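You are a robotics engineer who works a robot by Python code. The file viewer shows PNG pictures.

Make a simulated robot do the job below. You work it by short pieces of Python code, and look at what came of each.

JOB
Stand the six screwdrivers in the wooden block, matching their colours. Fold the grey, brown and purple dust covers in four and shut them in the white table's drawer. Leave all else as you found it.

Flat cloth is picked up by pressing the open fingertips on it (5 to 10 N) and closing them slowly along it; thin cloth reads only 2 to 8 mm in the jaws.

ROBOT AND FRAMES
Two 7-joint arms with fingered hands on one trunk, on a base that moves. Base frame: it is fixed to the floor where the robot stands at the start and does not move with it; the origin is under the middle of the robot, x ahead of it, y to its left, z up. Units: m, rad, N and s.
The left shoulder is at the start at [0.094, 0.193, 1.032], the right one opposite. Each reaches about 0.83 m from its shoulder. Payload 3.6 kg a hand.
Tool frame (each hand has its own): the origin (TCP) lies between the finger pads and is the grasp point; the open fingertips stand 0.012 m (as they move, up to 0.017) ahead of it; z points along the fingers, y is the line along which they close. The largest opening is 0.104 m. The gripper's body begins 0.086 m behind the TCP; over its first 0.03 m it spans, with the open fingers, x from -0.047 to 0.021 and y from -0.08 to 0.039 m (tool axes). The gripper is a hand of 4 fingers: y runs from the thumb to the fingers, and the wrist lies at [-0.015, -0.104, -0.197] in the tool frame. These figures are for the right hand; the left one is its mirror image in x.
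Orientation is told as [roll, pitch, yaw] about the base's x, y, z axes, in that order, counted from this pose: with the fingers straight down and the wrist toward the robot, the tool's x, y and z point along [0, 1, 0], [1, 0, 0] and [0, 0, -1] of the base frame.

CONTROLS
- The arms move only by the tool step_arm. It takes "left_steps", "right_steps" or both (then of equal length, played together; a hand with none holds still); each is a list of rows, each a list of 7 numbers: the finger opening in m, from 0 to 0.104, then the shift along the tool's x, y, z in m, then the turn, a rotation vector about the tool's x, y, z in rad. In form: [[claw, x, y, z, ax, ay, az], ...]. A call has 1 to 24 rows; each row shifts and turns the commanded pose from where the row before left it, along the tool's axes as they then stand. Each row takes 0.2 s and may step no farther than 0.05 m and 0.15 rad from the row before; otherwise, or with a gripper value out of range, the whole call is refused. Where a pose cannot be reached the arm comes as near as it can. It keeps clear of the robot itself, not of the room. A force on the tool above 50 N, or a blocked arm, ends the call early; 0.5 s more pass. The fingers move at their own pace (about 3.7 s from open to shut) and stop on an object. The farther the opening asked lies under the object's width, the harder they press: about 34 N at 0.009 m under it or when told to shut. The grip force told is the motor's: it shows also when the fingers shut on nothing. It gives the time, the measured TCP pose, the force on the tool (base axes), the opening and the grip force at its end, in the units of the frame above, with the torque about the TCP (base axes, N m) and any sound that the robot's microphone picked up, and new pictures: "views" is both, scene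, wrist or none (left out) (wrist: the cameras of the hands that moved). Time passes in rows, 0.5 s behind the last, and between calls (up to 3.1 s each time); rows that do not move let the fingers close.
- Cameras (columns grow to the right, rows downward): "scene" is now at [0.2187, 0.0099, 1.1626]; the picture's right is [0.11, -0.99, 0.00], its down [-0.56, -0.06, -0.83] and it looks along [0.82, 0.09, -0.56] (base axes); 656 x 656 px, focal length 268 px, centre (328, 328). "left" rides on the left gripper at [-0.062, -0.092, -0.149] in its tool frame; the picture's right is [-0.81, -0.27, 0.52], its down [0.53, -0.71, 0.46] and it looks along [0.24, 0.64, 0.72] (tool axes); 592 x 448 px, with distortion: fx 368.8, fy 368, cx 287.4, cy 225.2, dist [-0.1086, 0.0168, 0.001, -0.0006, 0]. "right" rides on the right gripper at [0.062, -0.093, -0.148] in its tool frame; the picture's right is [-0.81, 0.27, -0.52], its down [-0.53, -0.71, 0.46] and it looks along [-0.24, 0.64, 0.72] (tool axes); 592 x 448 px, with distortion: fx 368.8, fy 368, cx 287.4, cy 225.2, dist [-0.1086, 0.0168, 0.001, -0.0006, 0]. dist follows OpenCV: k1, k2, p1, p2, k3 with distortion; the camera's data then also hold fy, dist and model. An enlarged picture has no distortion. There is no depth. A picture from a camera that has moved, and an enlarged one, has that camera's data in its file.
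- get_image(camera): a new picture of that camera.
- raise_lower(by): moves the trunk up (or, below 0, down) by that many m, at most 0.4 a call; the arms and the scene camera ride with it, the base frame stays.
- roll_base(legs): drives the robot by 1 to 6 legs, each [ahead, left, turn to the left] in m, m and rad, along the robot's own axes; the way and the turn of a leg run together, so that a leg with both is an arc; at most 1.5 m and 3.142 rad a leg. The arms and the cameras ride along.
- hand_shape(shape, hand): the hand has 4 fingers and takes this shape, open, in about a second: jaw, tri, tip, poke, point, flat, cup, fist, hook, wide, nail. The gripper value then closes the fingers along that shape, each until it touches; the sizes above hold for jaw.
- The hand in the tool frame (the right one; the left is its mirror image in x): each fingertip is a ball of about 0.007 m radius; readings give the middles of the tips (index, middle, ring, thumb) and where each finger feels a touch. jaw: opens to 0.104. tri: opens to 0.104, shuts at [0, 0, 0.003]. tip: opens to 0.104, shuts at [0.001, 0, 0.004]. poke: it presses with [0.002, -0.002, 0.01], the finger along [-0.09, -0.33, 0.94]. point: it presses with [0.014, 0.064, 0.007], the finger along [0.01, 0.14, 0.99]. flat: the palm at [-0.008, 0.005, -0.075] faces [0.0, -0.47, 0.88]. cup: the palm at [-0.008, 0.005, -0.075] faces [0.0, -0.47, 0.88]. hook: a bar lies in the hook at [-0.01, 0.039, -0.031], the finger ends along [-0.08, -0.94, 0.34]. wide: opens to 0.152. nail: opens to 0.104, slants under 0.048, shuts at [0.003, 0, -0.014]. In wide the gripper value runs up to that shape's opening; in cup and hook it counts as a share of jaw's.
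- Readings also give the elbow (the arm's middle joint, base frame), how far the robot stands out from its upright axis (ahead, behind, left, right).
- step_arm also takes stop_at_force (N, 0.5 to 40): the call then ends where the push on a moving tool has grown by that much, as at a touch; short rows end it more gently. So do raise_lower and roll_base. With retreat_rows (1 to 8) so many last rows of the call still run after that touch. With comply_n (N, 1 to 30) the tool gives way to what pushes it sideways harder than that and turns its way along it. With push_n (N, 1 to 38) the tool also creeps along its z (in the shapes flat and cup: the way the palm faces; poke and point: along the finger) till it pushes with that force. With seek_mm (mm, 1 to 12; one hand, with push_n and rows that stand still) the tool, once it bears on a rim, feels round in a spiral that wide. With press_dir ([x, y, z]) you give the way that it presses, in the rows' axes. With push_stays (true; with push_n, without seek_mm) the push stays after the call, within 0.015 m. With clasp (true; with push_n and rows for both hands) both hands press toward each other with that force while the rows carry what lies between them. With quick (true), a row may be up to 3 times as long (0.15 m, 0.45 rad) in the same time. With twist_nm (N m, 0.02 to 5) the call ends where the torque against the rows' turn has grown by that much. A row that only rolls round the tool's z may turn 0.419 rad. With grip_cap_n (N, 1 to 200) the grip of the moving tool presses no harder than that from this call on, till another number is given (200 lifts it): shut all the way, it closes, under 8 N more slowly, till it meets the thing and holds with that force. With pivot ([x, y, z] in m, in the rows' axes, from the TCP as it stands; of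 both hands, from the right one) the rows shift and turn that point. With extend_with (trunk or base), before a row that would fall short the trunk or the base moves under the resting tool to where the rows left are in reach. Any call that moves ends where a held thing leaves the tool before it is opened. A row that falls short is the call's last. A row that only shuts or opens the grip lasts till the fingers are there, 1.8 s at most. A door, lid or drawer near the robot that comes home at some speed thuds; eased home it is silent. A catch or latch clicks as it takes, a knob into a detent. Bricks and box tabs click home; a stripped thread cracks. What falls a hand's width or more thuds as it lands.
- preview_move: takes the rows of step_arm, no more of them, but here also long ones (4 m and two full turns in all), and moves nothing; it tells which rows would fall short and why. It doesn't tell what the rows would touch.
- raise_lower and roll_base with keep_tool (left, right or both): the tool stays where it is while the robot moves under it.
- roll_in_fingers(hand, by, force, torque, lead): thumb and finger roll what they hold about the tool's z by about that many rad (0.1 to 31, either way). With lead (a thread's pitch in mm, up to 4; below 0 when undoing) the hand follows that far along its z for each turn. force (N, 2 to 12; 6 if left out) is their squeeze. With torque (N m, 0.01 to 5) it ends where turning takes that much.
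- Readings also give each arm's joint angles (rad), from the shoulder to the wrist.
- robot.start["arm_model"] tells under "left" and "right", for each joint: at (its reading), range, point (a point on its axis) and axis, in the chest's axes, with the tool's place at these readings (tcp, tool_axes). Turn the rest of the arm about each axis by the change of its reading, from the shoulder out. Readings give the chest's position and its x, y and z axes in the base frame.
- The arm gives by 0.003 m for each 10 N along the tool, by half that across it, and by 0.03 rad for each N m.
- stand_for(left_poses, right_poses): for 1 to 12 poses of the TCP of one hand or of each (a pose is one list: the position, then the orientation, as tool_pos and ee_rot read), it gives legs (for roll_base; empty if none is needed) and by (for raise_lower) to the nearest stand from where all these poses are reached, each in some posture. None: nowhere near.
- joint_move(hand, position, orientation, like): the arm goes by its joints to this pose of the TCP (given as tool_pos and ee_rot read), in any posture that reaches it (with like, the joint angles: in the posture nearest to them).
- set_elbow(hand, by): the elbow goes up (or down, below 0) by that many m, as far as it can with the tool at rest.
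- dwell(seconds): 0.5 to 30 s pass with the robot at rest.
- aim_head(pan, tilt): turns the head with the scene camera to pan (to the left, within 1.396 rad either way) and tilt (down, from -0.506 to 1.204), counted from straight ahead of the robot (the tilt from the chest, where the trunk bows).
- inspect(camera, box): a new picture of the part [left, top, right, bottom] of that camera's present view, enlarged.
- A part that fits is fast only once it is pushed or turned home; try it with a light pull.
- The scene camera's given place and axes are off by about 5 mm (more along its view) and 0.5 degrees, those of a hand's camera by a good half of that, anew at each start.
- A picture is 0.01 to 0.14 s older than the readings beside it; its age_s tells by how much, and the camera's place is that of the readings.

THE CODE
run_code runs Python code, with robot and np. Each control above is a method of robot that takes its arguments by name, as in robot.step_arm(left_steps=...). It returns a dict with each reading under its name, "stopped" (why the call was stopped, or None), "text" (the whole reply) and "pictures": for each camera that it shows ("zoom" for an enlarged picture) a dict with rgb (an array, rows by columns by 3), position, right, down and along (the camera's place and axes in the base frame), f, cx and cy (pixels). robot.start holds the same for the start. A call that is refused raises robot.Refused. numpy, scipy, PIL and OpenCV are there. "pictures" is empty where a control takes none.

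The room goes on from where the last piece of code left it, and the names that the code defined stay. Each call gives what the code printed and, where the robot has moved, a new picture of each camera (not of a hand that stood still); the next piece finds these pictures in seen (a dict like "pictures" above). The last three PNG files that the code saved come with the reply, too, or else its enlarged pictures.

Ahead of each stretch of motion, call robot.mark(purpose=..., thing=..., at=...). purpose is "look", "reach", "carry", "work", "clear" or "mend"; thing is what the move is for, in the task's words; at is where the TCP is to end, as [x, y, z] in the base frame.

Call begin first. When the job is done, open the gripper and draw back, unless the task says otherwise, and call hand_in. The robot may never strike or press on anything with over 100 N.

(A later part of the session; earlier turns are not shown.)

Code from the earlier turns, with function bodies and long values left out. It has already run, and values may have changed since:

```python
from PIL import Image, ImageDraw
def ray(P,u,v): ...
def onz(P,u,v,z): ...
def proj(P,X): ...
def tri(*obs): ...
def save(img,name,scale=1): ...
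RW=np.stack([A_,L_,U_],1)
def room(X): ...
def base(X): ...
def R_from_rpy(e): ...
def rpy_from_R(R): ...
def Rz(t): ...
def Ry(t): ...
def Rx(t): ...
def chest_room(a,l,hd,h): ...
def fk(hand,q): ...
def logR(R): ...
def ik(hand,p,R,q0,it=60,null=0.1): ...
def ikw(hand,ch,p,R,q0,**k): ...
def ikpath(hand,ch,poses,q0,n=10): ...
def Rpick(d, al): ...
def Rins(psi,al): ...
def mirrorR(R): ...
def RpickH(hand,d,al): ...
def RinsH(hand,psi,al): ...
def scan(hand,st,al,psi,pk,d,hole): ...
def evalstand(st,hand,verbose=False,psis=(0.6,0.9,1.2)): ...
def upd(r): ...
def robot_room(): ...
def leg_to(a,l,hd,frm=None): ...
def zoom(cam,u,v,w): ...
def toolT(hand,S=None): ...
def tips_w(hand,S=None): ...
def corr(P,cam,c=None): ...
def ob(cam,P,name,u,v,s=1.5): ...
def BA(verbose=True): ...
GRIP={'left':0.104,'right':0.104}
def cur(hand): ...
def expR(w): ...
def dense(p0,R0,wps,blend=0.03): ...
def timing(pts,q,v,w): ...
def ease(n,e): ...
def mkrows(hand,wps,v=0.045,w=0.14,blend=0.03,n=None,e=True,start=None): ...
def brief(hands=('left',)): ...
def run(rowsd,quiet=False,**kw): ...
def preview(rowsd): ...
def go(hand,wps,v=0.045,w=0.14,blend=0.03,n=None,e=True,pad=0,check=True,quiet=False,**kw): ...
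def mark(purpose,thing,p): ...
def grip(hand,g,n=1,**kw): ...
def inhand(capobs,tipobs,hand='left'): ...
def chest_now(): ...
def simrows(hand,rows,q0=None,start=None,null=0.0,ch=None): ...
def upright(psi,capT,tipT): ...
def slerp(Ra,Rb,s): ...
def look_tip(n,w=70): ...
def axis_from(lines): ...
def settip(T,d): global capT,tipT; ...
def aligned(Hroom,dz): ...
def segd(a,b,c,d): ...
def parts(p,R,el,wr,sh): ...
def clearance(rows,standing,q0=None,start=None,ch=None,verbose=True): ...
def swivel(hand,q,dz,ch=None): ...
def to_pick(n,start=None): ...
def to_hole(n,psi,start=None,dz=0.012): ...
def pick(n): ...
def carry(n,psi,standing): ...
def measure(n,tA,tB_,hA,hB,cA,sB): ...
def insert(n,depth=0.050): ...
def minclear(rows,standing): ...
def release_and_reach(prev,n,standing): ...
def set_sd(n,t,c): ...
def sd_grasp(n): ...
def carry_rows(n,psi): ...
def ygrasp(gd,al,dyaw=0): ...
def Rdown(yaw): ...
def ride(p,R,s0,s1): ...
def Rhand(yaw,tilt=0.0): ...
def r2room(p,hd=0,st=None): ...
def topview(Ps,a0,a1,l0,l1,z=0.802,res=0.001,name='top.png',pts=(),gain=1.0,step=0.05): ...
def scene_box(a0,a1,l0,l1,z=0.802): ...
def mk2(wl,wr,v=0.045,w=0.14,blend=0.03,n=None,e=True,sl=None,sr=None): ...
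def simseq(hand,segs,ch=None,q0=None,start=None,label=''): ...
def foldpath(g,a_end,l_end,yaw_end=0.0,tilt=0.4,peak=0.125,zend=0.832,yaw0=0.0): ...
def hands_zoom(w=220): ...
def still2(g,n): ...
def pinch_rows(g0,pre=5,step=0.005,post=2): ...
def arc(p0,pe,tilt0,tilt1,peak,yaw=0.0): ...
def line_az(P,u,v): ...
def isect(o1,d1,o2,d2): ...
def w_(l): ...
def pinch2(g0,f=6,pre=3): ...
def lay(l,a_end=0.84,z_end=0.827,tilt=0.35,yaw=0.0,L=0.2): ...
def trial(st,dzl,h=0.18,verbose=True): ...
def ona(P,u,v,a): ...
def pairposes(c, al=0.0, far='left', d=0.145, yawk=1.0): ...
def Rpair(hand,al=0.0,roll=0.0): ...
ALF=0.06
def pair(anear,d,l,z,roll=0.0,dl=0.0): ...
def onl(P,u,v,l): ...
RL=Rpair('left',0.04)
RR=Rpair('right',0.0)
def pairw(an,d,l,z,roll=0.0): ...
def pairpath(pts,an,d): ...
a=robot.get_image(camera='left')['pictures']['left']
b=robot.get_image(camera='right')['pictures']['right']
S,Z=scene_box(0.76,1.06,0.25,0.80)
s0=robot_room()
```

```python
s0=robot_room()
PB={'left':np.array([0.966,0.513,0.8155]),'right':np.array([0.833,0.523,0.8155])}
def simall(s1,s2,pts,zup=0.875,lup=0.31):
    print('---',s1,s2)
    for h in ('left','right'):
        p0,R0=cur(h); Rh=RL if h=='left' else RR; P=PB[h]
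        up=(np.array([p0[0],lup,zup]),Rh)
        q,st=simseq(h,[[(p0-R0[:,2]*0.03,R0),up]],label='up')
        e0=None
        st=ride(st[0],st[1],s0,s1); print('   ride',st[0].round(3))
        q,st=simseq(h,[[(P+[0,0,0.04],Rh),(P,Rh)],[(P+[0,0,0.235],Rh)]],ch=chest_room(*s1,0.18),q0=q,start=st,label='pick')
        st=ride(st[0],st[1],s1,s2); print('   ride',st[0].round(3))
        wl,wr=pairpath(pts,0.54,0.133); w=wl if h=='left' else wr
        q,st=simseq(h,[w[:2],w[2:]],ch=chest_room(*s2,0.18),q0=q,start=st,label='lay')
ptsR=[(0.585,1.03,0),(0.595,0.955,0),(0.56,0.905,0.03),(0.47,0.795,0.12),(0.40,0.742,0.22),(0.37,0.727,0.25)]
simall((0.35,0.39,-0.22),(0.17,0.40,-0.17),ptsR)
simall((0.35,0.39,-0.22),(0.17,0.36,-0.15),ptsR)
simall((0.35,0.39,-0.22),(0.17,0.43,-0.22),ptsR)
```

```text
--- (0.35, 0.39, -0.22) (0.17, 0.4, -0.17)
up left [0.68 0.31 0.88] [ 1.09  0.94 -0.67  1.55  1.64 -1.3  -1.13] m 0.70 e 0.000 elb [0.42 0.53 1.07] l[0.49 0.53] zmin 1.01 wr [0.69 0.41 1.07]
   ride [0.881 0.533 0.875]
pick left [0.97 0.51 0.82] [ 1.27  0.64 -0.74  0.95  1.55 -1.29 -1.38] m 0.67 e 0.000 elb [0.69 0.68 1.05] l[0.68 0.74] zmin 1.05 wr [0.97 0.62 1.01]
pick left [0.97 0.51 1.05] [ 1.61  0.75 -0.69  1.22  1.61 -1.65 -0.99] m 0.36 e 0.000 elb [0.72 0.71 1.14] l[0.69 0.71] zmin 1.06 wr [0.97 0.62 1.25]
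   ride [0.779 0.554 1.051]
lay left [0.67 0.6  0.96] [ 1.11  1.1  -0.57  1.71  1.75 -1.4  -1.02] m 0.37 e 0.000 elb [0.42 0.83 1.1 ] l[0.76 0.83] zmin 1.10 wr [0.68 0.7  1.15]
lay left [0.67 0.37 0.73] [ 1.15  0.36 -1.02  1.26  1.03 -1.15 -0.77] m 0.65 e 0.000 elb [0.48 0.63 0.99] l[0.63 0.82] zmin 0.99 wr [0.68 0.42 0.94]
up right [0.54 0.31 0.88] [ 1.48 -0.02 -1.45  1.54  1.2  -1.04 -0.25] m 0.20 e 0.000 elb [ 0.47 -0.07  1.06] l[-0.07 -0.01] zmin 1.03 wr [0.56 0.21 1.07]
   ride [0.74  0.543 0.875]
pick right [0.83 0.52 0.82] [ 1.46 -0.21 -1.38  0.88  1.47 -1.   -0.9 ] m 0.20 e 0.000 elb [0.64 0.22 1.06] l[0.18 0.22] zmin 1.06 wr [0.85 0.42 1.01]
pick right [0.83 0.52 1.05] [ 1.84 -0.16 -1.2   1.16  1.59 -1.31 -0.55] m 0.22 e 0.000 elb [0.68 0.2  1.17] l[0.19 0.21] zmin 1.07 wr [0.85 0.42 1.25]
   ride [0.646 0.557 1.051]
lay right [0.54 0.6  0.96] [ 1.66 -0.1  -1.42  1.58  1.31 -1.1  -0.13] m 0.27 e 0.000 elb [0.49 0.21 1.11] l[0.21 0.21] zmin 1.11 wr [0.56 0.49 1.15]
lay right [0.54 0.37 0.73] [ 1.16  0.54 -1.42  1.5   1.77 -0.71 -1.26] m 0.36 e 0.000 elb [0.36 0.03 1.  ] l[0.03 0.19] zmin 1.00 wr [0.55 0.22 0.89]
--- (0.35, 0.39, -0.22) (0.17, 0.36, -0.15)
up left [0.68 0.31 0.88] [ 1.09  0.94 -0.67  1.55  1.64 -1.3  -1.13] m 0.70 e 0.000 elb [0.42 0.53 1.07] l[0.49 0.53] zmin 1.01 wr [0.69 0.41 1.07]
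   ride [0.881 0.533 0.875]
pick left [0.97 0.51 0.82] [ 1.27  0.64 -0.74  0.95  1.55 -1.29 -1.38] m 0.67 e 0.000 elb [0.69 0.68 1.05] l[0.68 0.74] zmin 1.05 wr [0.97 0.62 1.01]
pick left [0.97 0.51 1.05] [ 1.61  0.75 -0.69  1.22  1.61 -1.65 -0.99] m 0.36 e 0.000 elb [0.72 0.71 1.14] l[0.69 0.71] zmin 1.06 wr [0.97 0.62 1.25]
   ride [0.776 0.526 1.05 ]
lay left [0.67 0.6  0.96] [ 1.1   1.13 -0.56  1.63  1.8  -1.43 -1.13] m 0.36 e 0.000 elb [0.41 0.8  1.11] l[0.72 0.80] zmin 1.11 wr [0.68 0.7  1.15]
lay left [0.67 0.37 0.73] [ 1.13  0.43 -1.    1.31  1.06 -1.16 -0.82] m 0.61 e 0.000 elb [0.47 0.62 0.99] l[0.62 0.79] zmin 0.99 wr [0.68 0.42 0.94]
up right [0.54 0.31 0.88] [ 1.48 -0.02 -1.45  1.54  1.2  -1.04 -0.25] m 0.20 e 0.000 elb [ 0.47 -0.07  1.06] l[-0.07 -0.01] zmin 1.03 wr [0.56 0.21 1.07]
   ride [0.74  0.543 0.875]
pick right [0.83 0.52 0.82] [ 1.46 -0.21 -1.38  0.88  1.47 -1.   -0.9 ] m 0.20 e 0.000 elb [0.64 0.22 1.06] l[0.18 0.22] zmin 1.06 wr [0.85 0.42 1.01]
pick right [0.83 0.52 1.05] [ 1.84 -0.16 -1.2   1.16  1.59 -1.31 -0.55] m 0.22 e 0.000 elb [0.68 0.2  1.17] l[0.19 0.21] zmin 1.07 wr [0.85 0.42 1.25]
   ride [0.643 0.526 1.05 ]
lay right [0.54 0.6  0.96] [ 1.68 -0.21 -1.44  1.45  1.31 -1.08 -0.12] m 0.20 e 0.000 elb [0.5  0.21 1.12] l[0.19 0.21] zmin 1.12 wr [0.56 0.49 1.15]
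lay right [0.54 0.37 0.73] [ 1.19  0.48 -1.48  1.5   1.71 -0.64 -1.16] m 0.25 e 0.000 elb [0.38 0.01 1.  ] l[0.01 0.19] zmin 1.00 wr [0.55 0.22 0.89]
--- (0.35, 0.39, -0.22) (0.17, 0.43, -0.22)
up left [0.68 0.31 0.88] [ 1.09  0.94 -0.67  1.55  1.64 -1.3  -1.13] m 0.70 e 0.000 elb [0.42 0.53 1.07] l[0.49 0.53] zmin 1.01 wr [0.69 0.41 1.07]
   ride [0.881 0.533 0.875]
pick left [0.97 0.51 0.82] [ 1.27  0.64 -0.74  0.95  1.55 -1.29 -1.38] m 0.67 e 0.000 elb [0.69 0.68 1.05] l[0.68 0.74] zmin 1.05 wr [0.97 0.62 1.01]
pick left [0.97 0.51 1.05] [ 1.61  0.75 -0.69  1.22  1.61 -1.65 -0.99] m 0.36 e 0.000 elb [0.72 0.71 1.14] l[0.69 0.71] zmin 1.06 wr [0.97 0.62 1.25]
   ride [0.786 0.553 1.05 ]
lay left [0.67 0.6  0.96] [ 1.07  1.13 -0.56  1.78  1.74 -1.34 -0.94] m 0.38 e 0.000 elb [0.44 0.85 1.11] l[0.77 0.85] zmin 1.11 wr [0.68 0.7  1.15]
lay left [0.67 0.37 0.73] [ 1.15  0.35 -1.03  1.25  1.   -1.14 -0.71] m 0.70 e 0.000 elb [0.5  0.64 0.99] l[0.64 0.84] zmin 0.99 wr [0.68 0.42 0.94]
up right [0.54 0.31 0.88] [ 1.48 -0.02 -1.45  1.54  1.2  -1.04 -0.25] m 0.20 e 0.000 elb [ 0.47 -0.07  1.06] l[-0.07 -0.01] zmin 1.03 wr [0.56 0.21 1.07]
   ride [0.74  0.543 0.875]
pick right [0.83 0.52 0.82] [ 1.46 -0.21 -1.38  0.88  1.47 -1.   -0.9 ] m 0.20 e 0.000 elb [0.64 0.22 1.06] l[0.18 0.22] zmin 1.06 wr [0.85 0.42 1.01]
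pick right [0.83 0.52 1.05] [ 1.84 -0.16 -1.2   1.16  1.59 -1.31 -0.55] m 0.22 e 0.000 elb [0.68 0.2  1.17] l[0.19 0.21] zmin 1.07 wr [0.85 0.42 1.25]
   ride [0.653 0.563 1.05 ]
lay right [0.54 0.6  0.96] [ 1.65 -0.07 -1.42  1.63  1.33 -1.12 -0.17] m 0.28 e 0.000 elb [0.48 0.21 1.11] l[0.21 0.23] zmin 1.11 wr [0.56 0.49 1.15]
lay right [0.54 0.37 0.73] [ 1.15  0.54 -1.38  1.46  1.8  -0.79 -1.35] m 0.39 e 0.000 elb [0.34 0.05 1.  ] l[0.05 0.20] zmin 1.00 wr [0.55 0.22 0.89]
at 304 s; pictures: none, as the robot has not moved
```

```python
def simlay(s1,s2,pts,an=0.548,zup=0.875,lup=0.31):
    print('---',s1,s2)
    import io,contextlib
    for h in ('left','right'):
        p0,R0=cur(h); Rh=RL if h=='left' else RR; P=PB[h]
        up=(np.array([p0[0],lup,zup]),Rh)
        with contextlib.redirect_stdout(io.StringIO()):
            q,st=simseq(h,[[(p0-R0[:,2]*0.03,R0),up]],label='up')
            st=ride(st[0],st[1],s0,s1)
            q,st=simseq(h,[[(P+[0,0,0.04],Rh),(P,Rh)],[(P+[0,0,0.235],Rh)]],ch=chest_room(*s1,0.18),q0=q,start=st,label='pick')
        st=ride(st[0],st[1],s1,s2); print('   ride',st[0].round(3))
        wl,wr=pairpath(pts,an,0.133); w=wl if h=='left' else wr
        q,st=simseq(h,[w[:2],w[2:]],ch=chest_room(*s2,0.18),q0=q,start=st,label='lay')
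ptsR=[(0.575,1.03,0),(0.585,0.955,0),(0.55,0.905,0.03),(0.46,0.795,0.12),(0.39,0.742,0.22),(0.36,0.727,0.25)]
for s2 in [(0.08,0.38,-0.15),(0.07,0.39,-0.08),(0.08,0.34,-0.1),(0.06,0.42,-0.15),(0.10,0.36,-0.05)]:
    simlay((0.35,0.39,-0.22),s2,ptsR)
```

```text
--- (0.35, 0.39, -0.22) (0.08, 0.38, -0.15)
   ride [0.686 0.546 1.05 ]
lay left [0.68 0.58 0.96] [ 1.44  0.79 -0.69  1.13  1.63 -1.57 -1.26] m 0.34 e 0.000 elb [0.41 0.74 1.11] l[0.73 0.74] zmin 1.11 wr [0.69 0.69 1.15]
lay left [0.68 0.36 0.73] [ 1.45  0.01 -0.97  0.31  1.26 -1.06 -1.34] m 0.28 e 0.000 elb [0.44 0.5  1.06] l[0.50 0.73] zmin 1.04 wr [0.69 0.41 0.94]
   ride [0.553 0.546 1.05 ]
lay right [0.55 0.58 0.96] [ 1.69 -0.24 -1.32  1.08  1.47 -1.13 -0.53] m 0.17 e 0.000 elb [0.41 0.24 1.13] l[0.23 0.24] zmin 1.13 wr [0.56 0.48 1.15]
lay right [0.55 0.36 0.73] [ 1.19  0.27 -1.17  1.02  1.79 -0.97 -1.47] m 0.22 e 0.000 elb [0.32 0.09 0.99] l[0.09 0.22] zmin 0.99 wr [0.56 0.21 0.89]
--- (0.35, 0.39, -0.22) (0.07, 0.39, -0.08)
   ride [0.663 0.598 1.05 ]
lay left [0.68 0.58 0.96] [ 1.54  0.63 -0.75  0.98  1.58 -1.58 -1.31] m 0.34 e 0.000 elb [0.4  0.73 1.11] l[0.73 0.73] zmin 1.11 wr [0.69 0.69 1.15]
lay left [0.68 0.36 0.73] [ 1.43 -0.02 -1.08  0.43  1.26 -1.07 -1.24] m 0.20 e 0.033 elb [0.41 0.52 1.05] l[0.52 0.72] zmin 1.05 wr [0.66 0.41 0.95]
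   ride [0.53  0.589 1.05 ]
lay right [0.55 0.58 0.96] [ 1.69 -0.12 -1.3   1.15  1.46 -1.13 -0.5 ] m 0.28 e 0.000 elb [0.41 0.23 1.12] l[0.23 0.23] zmin 1.12 wr [0.56 0.48 1.15]
lay right [0.55 0.36 0.73] [ 1.17  0.36 -1.13  1.05  1.81 -0.97 -1.48] m 0.34 e 0.000 elb [0.32 0.09 1.  ] l[0.09 0.22] zmin 1.00 wr [0.56 0.21 0.89]
--- (0.35, 0.39, -0.22) (0.08, 0.34, -0.1)
   ride [0.677 0.536 1.05 ]
lay left [0.68 0.58 0.96] [ 1.5   0.75 -0.71  0.99  1.62 -1.62 -1.38] m 0.30 e 0.000 elb [0.4  0.7  1.11] l[0.70 0.70] zmin 1.11 wr [0.69 0.69 1.15]
lay left [0.68 0.36 0.73] [ 1.46  0.02 -0.97  0.3   1.28 -1.08 -1.42] m 0.27 e 0.000 elb [0.43 0.48 1.06] l[0.48 0.70] zmin 1.05 wr [0.69 0.41 0.94]
   ride [0.544 0.53  1.05 ]
lay right [0.55 0.58 0.96] [ 1.71 -0.31 -1.32  0.96  1.46 -1.1  -0.52] m 0.10 e 0.000 elb [0.41 0.23 1.13] l[0.22 0.23] zmin 1.13 wr [0.56 0.48 1.15]
lay right [0.55 0.36 0.73] [ 1.18  0.27 -1.19  1.05  1.76 -0.9  -1.39] m 0.16 e 0.000 elb [0.33 0.06 0.99] l[0.06 0.22] zmin 0.99 wr [0.56 0.21 0.89]
--- (0.35, 0.39, -0.22) (0.06, 0.42, -0.15)
   ride [0.666 0.586 1.05 ]
lay left [0.68 0.58 0.96] [ 1.5   0.68 -0.73  1.04  1.58 -1.54 -1.24] m 0.37 e 0.000 elb [0.41 0.75 1.11] l[0.74 0.75] zmin 1.11 wr [0.69 0.69 1.15]
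lay left [0.68 0.36 0.73] [ 1.52 -0.15 -1.02  0.07  1.33 -1.01 -1.41] m 0.04 e 0.034 elb [0.41 0.49 1.08] l[0.49 0.74] zmin 1.06 wr [0.66 0.42 0.95]
   ride [0.533 0.586 1.05 ]
lay right [0.55 0.58 0.96] [ 1.69 -0.15 -1.29  1.1   1.5  -1.16 -0.6 ] m 0.26 e 0.000 elb [0.39 0.25 1.12] l[0.24 0.25] zmin 1.12 wr [0.56 0.48 1.15]
lay right [0.55 0.36 0.73] [ 1.22  0.27 -1.1   0.87  1.83 -1.07 -1.6 ] m 0.31 e 0.000 elb [0.31 0.13 1.  ] l[0.13 0.23] zmin 1.00 wr [0.56 0.21 0.89]
--- (0.35, 0.39, -0.22) (0.1, 0.36, -0.05)
   ride [0.686 0.585 1.05 ]
lay left [0.68 0.58 0.96] [ 1.47  0.71 -0.72  1.12  1.62 -1.59 -1.29] m 0.32 e 0.000 elb [0.41 0.73 1.1 ] l[0.73 0.73] zmin 1.10 wr [0.69 0.69 1.15]
lay left [0.68 0.36 0.73] [ 1.41 -0.   -1.02  0.46  1.23 -1.08 -1.28] m 0.40 e 0.000 elb [0.44 0.51 1.05] l[0.51 0.72] zmin 1.04 wr [0.69 0.41 0.94]
   ride [0.554 0.573 1.05 ]
lay right [0.55 0.58 0.96] [ 1.69 -0.12 -1.34  1.24  1.4  -1.1  -0.36] m 0.28 e 0.000 elb [0.45 0.22 1.12] l[0.21 0.22] zmin 1.12 wr [0.56 0.48 1.15]
lay right [0.55 0.36 0.73] [ 1.14  0.44 -1.22  1.24  1.78 -0.83 -1.34] m 0.33 e 0.000 elb [0.35 0.05 0.99] l[0.05 0.20] zmin 0.99 wr [0.56 0.21 0.89]
at 304 s; pictures: none, as the robot has not moved
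```

```python
pl,Rl_=cur('left'); pr,Rr_=cur('right')
mark('clear','grey dust cover',[pl[0],0.31,0.875])
run(still2(0.028,1),quiet=True)
wl=[(pl-Rl_[:,2]*0.04,Rl_,0.028),(np.array([pl[0],0.315,0.875]),RL,0.04)]
wr=[(pr-Rr_[:,2]*0.04,Rr_,0.028),(np.array([pl[0]-0.133,0.315,0.875]),RR,0.04)]
rows=mk2(wl,wr,v=0.035)
if preview(rows): run(rows)
S,Z=scene_box(0.45,0.78,0.03,0.45,z=0.70)
topview([S,Z],0.42,0.80,0.0,0.50,z=0.71,res=0.0006,name='top.png',gain=1.5)
```

```text
left p [0.6814 0.3161 0.8745] rpy [ 0.038 -0.007 -1.569] F [-0.   0.1 -0.1] w 0.0394 gf 0.1 q [1.08, 0.953, -0.672, 1.545, 1.658, -1.3, -1.15] elb [0.42 0.54 1.07]
right p [0.5495 0.315  0.8753] rpy [ 0.002 -0.004  1.569] F [-0.1  0.5  0.1] w 0.0402 gf 0.0 q [1.527, -0.042, -1.489, 1.485, 1.255, -0.993, -0.267] elb [ 0.48 -0.07  1.07]
at 307 s; pictures: scene, right, left, top.png
```

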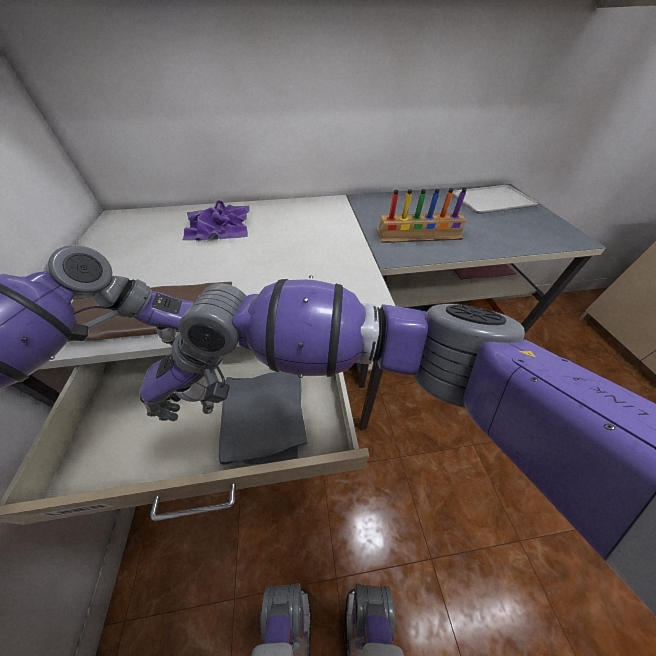

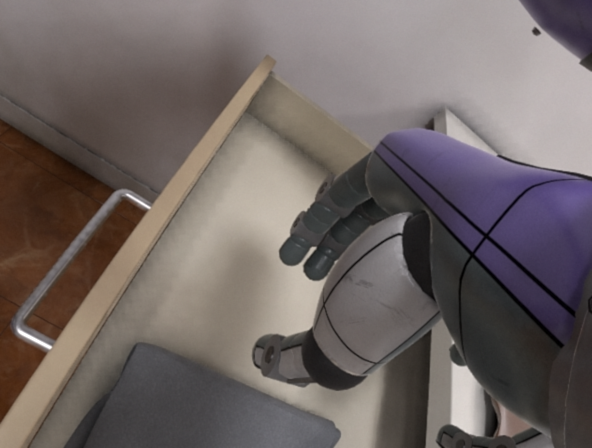

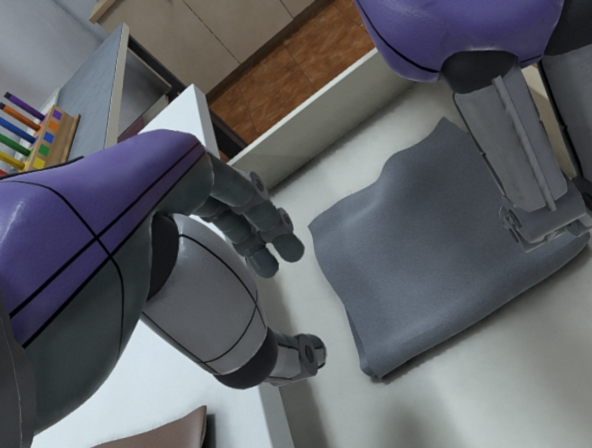

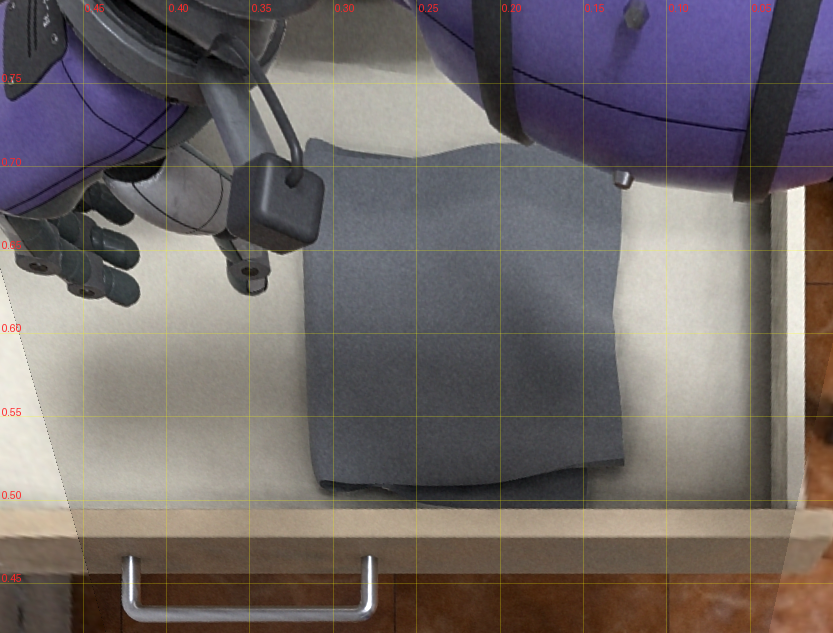

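```python
PB={'left':np.array([0.965,0.517,0.8155]),'right':np.array([0.834,0.5205,0.8155])}
mark('reach','brown dust cover',PB['left'])
r=upd(robot.roll_base(legs=[leg_to(0.335,0.39,-0.21)])); print(r['stopped'],robot_room()); brief(('left','right'))
S,Z=scene_box(0.76,1.06,0.25,0.80)
topview([S,Z],0.74,1.08,0.24,0.82,z=0.806,res=0.0006,name='top.png',gain=1.3,pts=list(PB.values()))
```

```text
None [ 0.334   0.3894 -0.212 ]
left p [0.8624 0.5382 0.8745] rpy [ 0.04  -0.009 -1.633] F [0.  0.2 0.2] w 0.0394 gf 0.2 q [1.079, 0.951, -0.67, 1.543, 1.66, -1.3, -1.152] elb [0.62 0.77 1.07]
right p [0.7304 0.5458 0.8752] rpy [ 0.002 -0.003  1.506] F [0.2 0.4 0. ] w 0.0402 gf 0.1 q [1.527, -0.042, -1.489, 1.484, 1.257, -0.993, -0.267] elb [0.63 0.17 1.07]
at 310 s; pictures: scene, right, left, top.png
```

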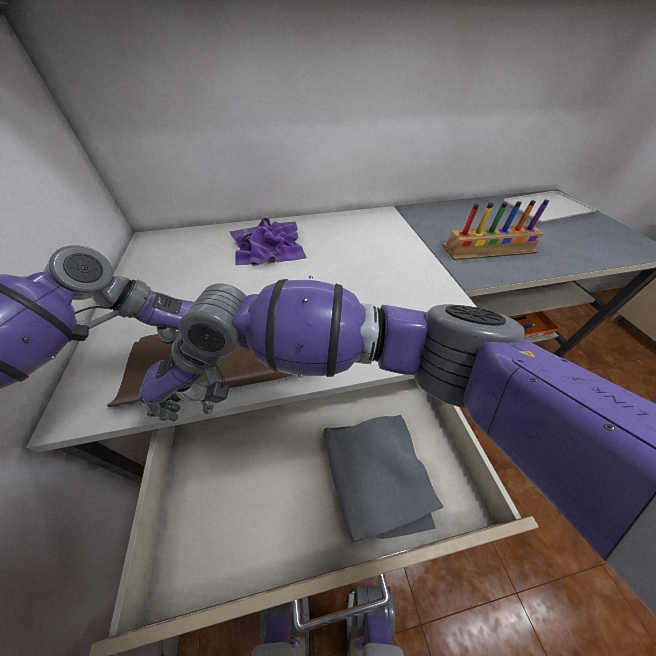

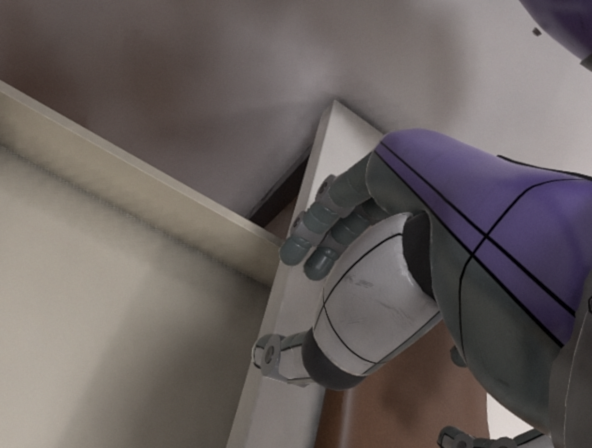

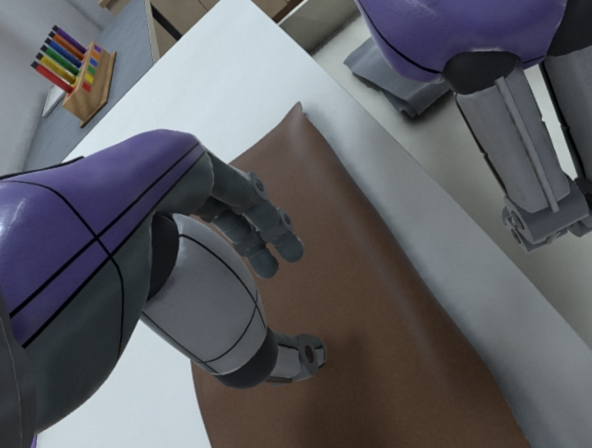

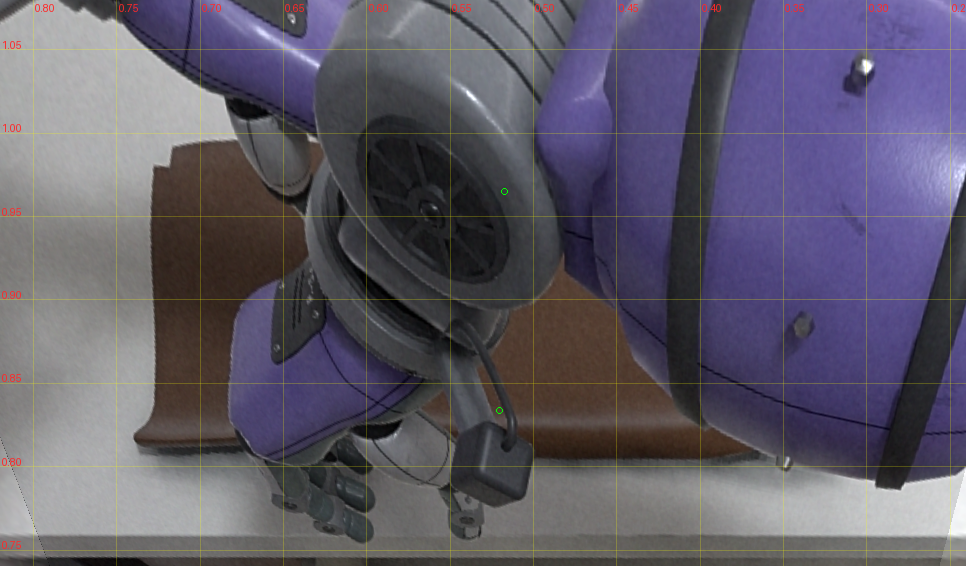

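```python
wl=[(PB['left']+[-0.015,0,0.045],RL,0.04),(PB['left']+[0,0,0.02],RL),(PB['left'],RL)]
wr=[(PB['right']+[-0.015,0,0.045],RR,0.04),(PB['right']+[0,0,0.02],RR),(PB['right'],RR)]
rows=mk2(wl,wr,v=0.03)
assert preview(rows)
r=run(rows)
if not r['stopped']:
    mark('work','brown dust cover',PB['left'])
    pinch2(0.04,f=8,pre=4)
hands_zoom(260)
```

```text
left p [0.965  0.5177 0.8153] rpy [ 0.042 -0.002 -1.574] F [-0.   0.1  0.2] w 0.0394 gf 0.1 q [1.346, 0.571, -0.744, 0.784, 1.545, -1.318, -1.477] elb [0.69 0.67 1.06]
right p [0.8346 0.5213 0.8152] rpy [0.002 0.    1.571] F [-0.1  0.6  0.1] w 0.0402 gf 0.1 q [1.534, -0.253, -1.473, 0.724, 1.656, -0.963, -1.004] elb [0.63 0.24 1.08]
left p [0.9643 0.5165 0.8129] rpy [ 0.044 -0.005 -1.576] F [-2.8 -0.3  7.5] w 0.0035 gf 33.7 q [1.342, 0.565, -0.74, 0.775, 1.543, -1.312, -1.485] elb [0.69 0.66 1.06]
right p [0.8348 0.5226 0.8126] rpy [-0.004 -0.002  1.569] F [2.5 1.1 7.6] w 0.0 gf 34.0 q [1.527, -0.264, -1.466, 0.703, 1.653, -0.958, -1.019] elb [0.63 0.24 1.08]
None None 316.2
at 316 s; pictures: scene, right, left, hands.png
```

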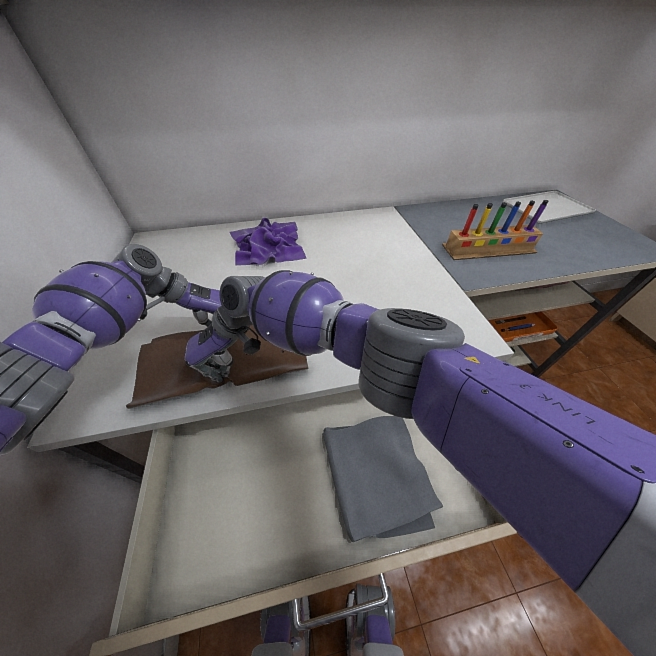

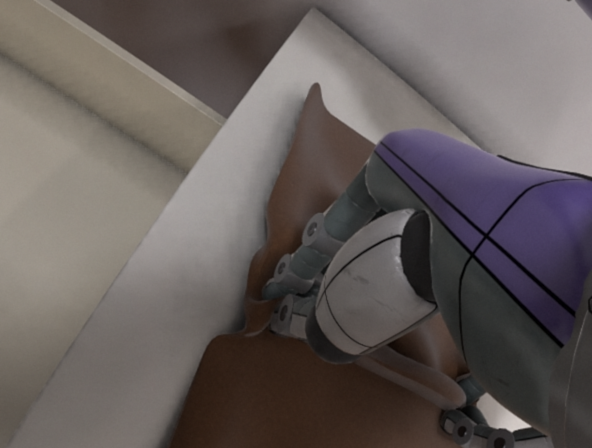

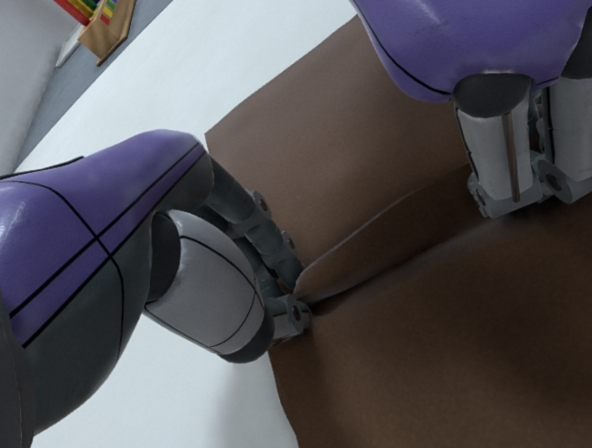

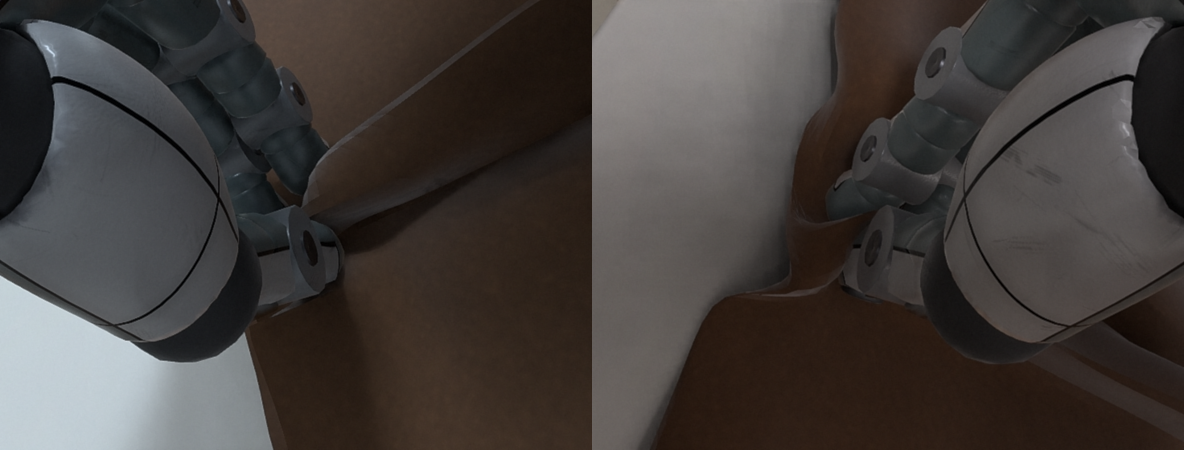

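```python
pl,_=cur('left'); pr,_=cur('right')
mark('work','brown dust cover',[0.962,0.518,1.04])
wl=[(np.array([pl[0]-0.002,pl[1],0.85]),RL,0.0),(np.array([pl[0]-0.002,0.519,1.04]),RL)]
wr=[(np.array([pr[0]+0.002,pr[1],0.85]),RR,0.0),(np.array([pr[0]+0.002,0.519,1.04]),RR)]
rows=mk2(wl,wr,v=0.025)
assert preview(rows)
r=run(rows)
```

```text
left p [0.9638 0.5187 1.0362] rpy [ 0.038  0.005 -1.567] F [-0.2  0.   0.2] w 0.0 gf 34.2 q [1.62, 0.696, -0.679, 1.105, 1.566, -1.655, -1.07] elb [0.71 0.7  1.14]
right p [0.8371 0.5184 1.0366] rpy [0.002 0.002 1.571] F [-0.1  0.4 -0.1] w 0.0 gf 33.5 q [1.995, -0.138, -1.473, 1.042, 1.906, -1.133, -0.675] elb [0.67 0.2  1.21]
at 319 s; pictures: scene, right, left
```

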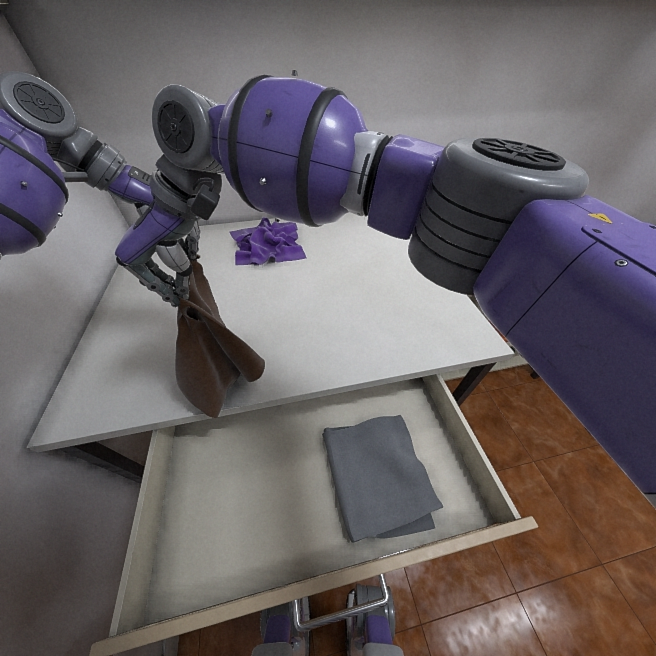

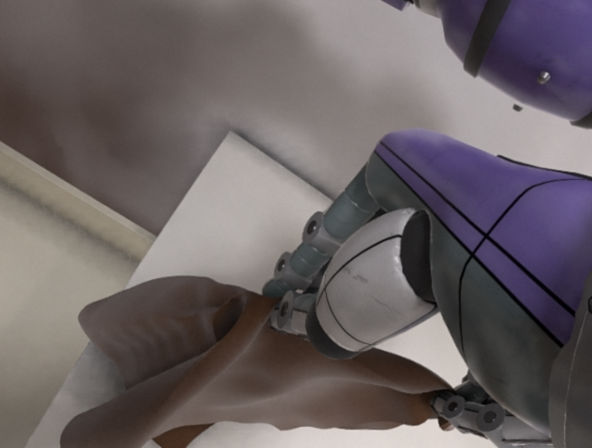

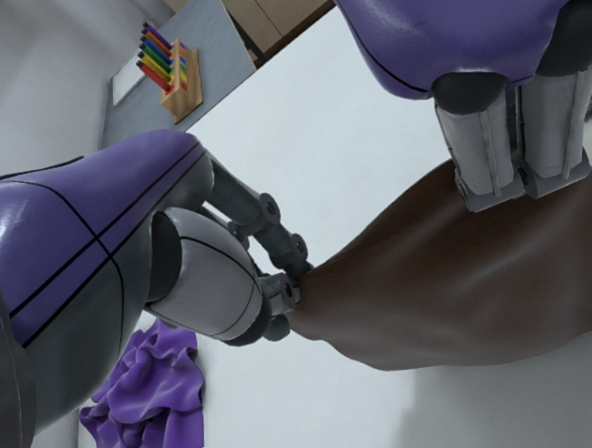

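```python
Z=zoom('scene',215,335,190); save(np.clip(Z['rgb']*1.6,0,255),'z1.png',1.4)
a=zoom('right',260,340,400); b=zoom('left',420,270,340)
save(np.clip(a['rgb']*1.7,0,255),'z2.png',1.6); save(np.clip(b['rgb']*1.7,0,255),'z3.png',1.6)
```

```text
at 321 s; pictures: z1.png, z2.png, z3.png
```

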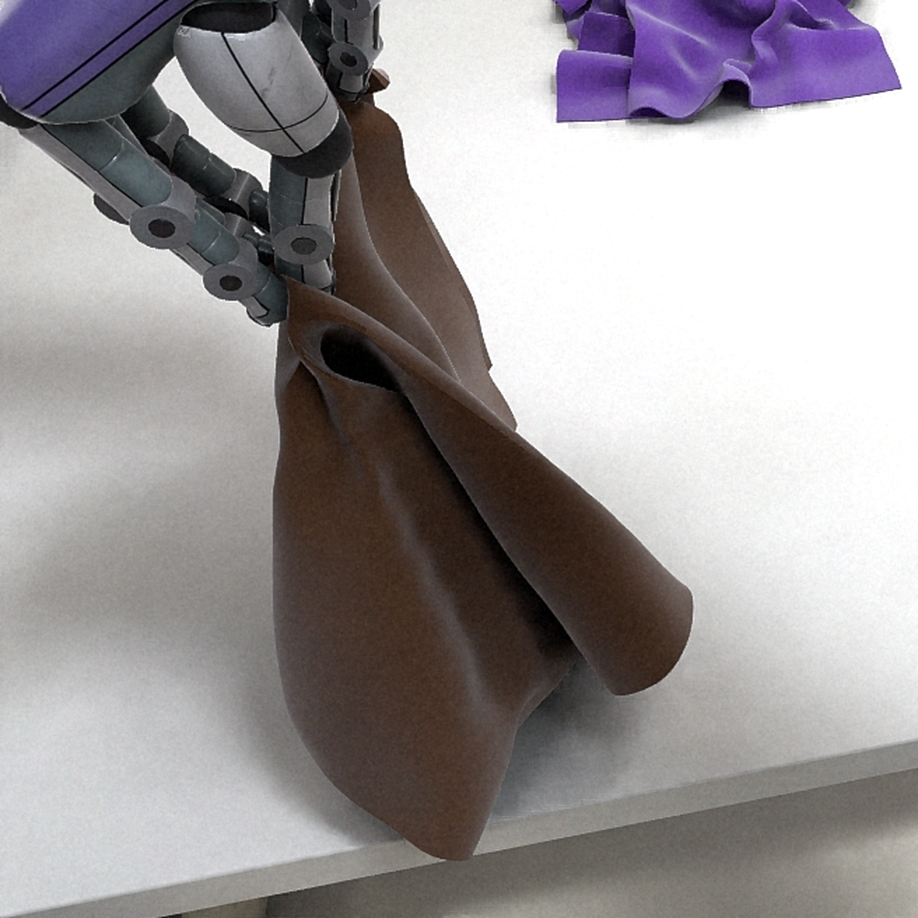

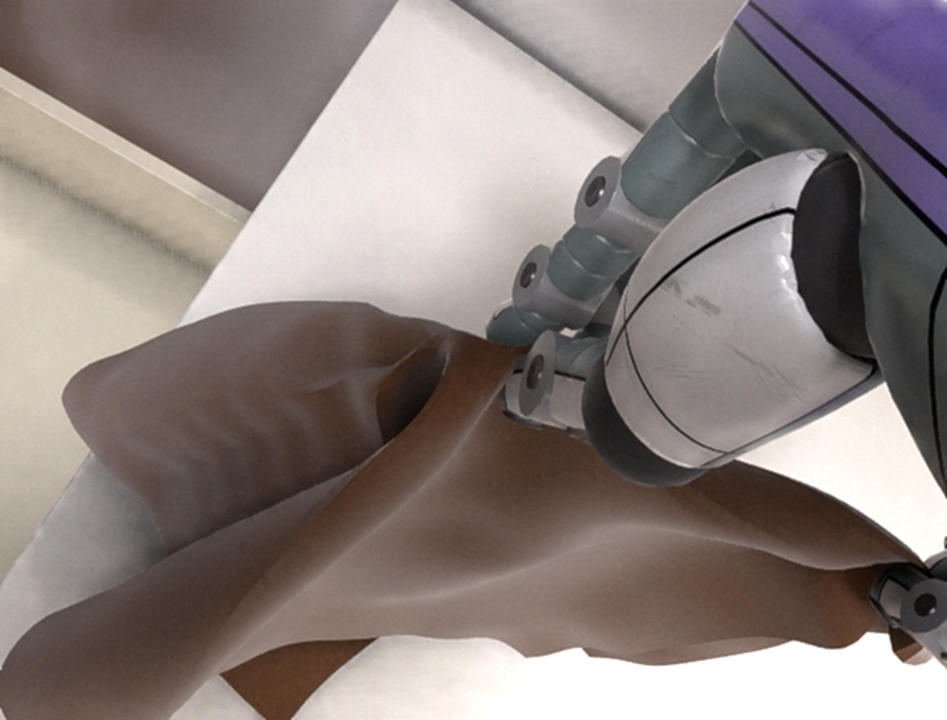

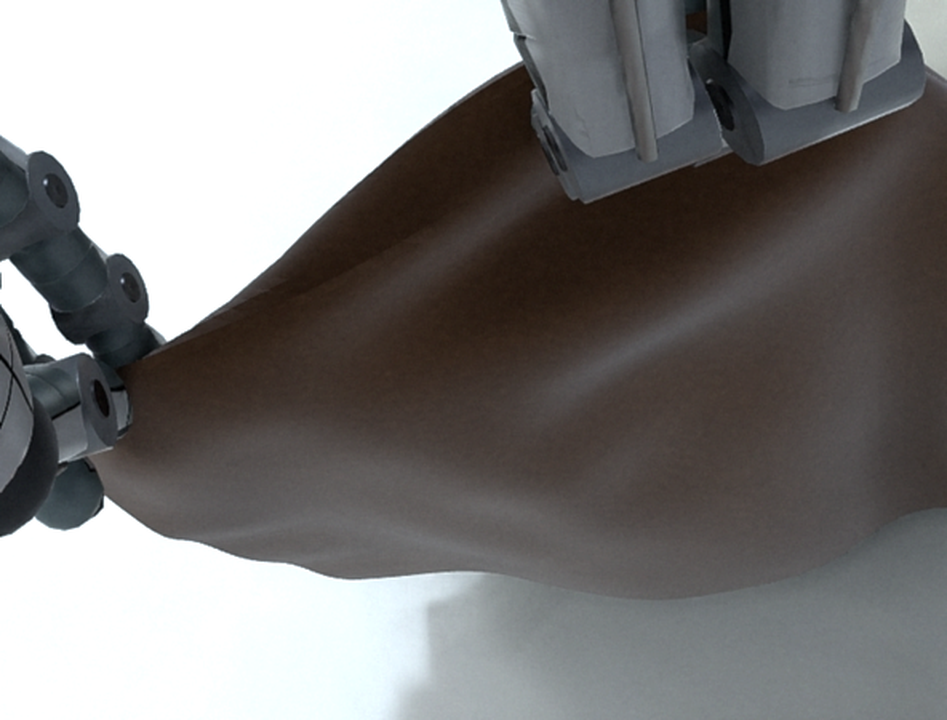

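```python
Zs=corr(zoom('scene',215,335,190),'scene'); A=corr(zoom('right',224,324,448),'right'); 
print(A['rgb'].shape,Zs['rgb'].shape)
def gridimg(P,name,g=1.6,sc=1.5,step=50):
    im=Image.fromarray(np.clip(P['rgb']*g,0,255).astype(np.uint8)).resize((int(P['rgb'].shape[1]*sc),int(P['rgb'].shape[0]*sc)),Image.LANCZOS); d=ImageDraw.Draw(im,'RGBA')
    for u in range(0,P['rgb'].shape[1],step): d.line([(u*sc,0),(u*sc,im.height)],fill=(255,255,0,50)); d.text((u*sc+2,2),str(u),fill=(255,0,0,255))
    for v in range(0,P['rgb'].shape[0],step): d.line([(0,v*sc),(im.width,v*sc)],fill=(255,255,0,50)); d.text((2,v*sc+2),str(v),fill=(255,0,0,255))
    im.save(name)
Rf=corr(robot.get_image(camera='right')['pictures']['right'],'right'); Lf=corr(robot.get_image(camera='left')['pictures']['left'],'left')
gridimg(Zs,'z1.png',1.4); gridimg(Rf,'z2.png',1.8,1.8); gridimg(Lf,'z3.png',1.8,1.8)
```

```text
(450, 592, 3) (656, 656, 3)
at 321 s; pictures: z1.png, z2.png, z3.png
```

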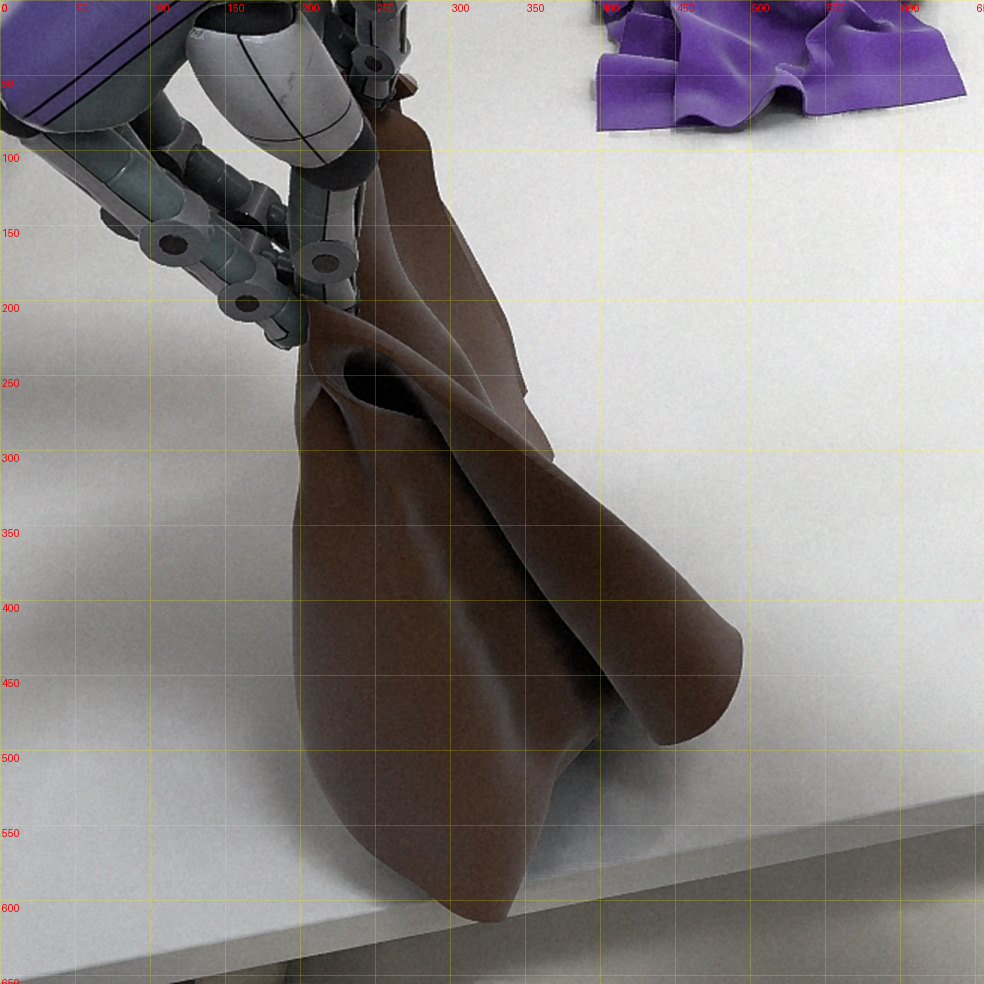

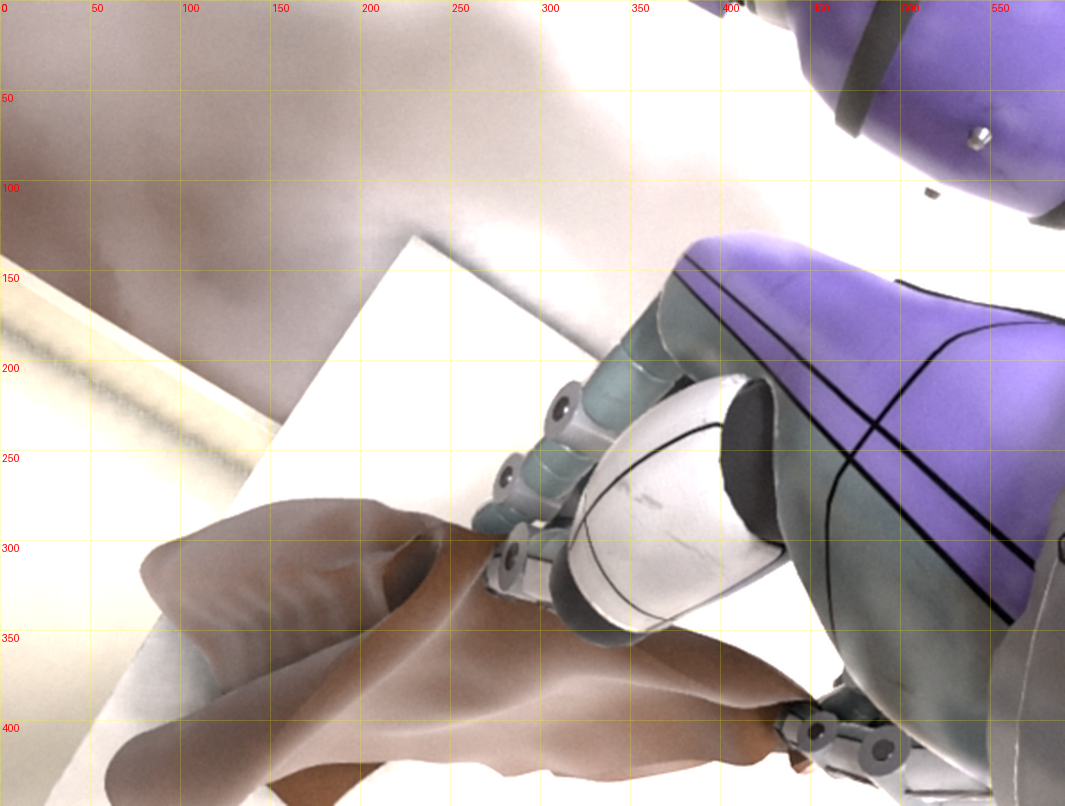

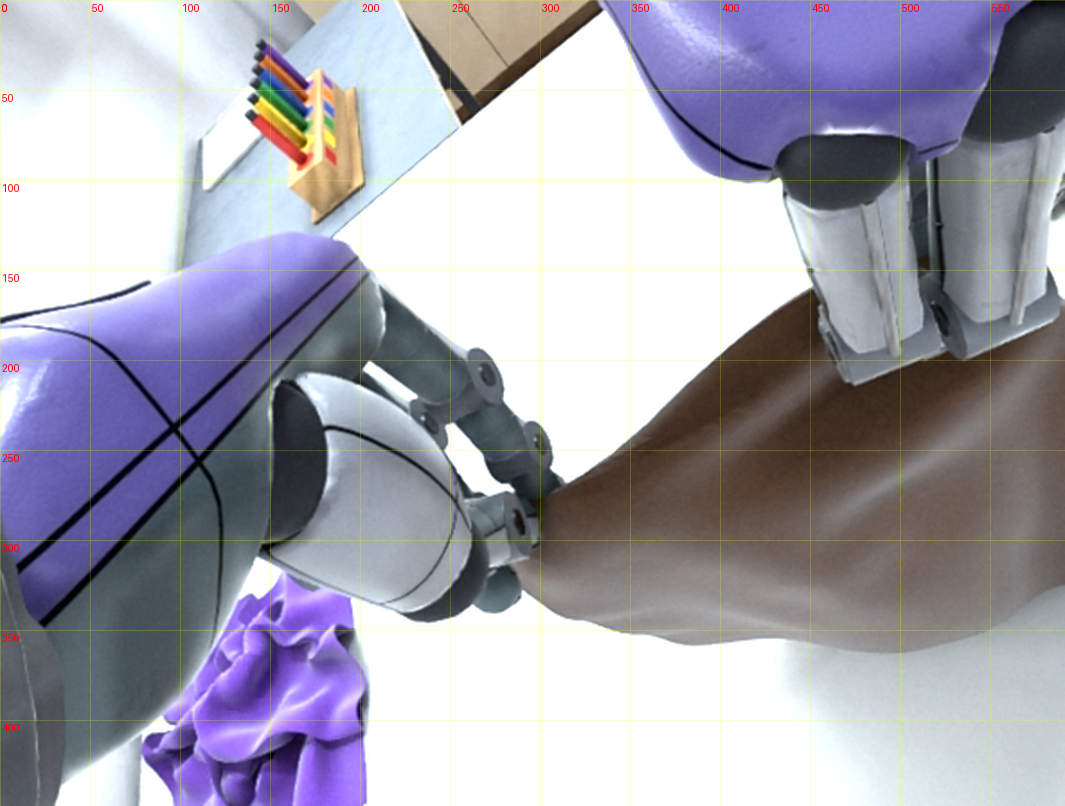

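```python
for nm,o in {'left-half near corner':[(Zs,330,612),(Rf,79,317)],'right-half near corner':[(Zs,465,485),(Rf,58,435)],'hole front':[(Zs,240,265),(Rf,213,318)],'left-half inner':[(Zs,372,515),(Rf,113,365)]}.items():
    X,e=tri(*o); print(nm,room(X).round(3),e)
for nm,(u,v) in {'far edge low':(368,305),'far edge mid':(350,260),'far edge up':(285,90)}.items():
    for a_ in (0.96,0.985): print(nm,a_,ona(Zs,u,v,a_).round(3) if True else '')
for (u,v) in [(380,358),(500,362),(592,325)]:
    o,d=ray(Lf,u,v); o=room(o); d=RW.T@d
    for l_ in (0.53,0.55,0.57): print((u,v),l_,(o+d*(l_-o[1])/d[1]).round(3))
```

```text
left-half near corner [0.742 0.523 0.815] [0.0007, 0.0007]
right-half near corner [0.778 0.436 0.863] [0.0024, 0.0024]
hole front [0.81  0.501 1.018] [0.0017, 0.0017]
left-half inner [0.789 0.497 0.83 ] [0.0002, 0.0002]
far edge low 0.96 [0.96  0.507 0.825]
far edge low 0.985 [0.985 0.515 0.799]
far edge mid 0.96 [0.96  0.506 0.871]
far edge mid 0.985 [0.985 0.514 0.847]
far edge up 0.96 [0.96  0.501 1.006]
far edge up 0.985 [0.985 0.509 0.989]
(380, 358) 0.53 [0.966 0.53  0.921]
(380, 358) 0.55 [0.948 0.55  0.987]
(380, 358) 0.57 [0.93  0.57  1.053]
(500, 362) 0.53 [0.9   0.53  0.691]
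(500, 362) 0.55 [0.899 0.55  0.816]
(500, 362) 0.57 [0.898 0.57  0.941]
(592, 325) 0.53 [0.779 0.53  0.611]
(592, 325) 0.55 [0.809 0.55  0.756]
(592, 325) 0.57 [0.839 0.57  0.901]
at 321 s; pictures: none, as the robot has not moved
```

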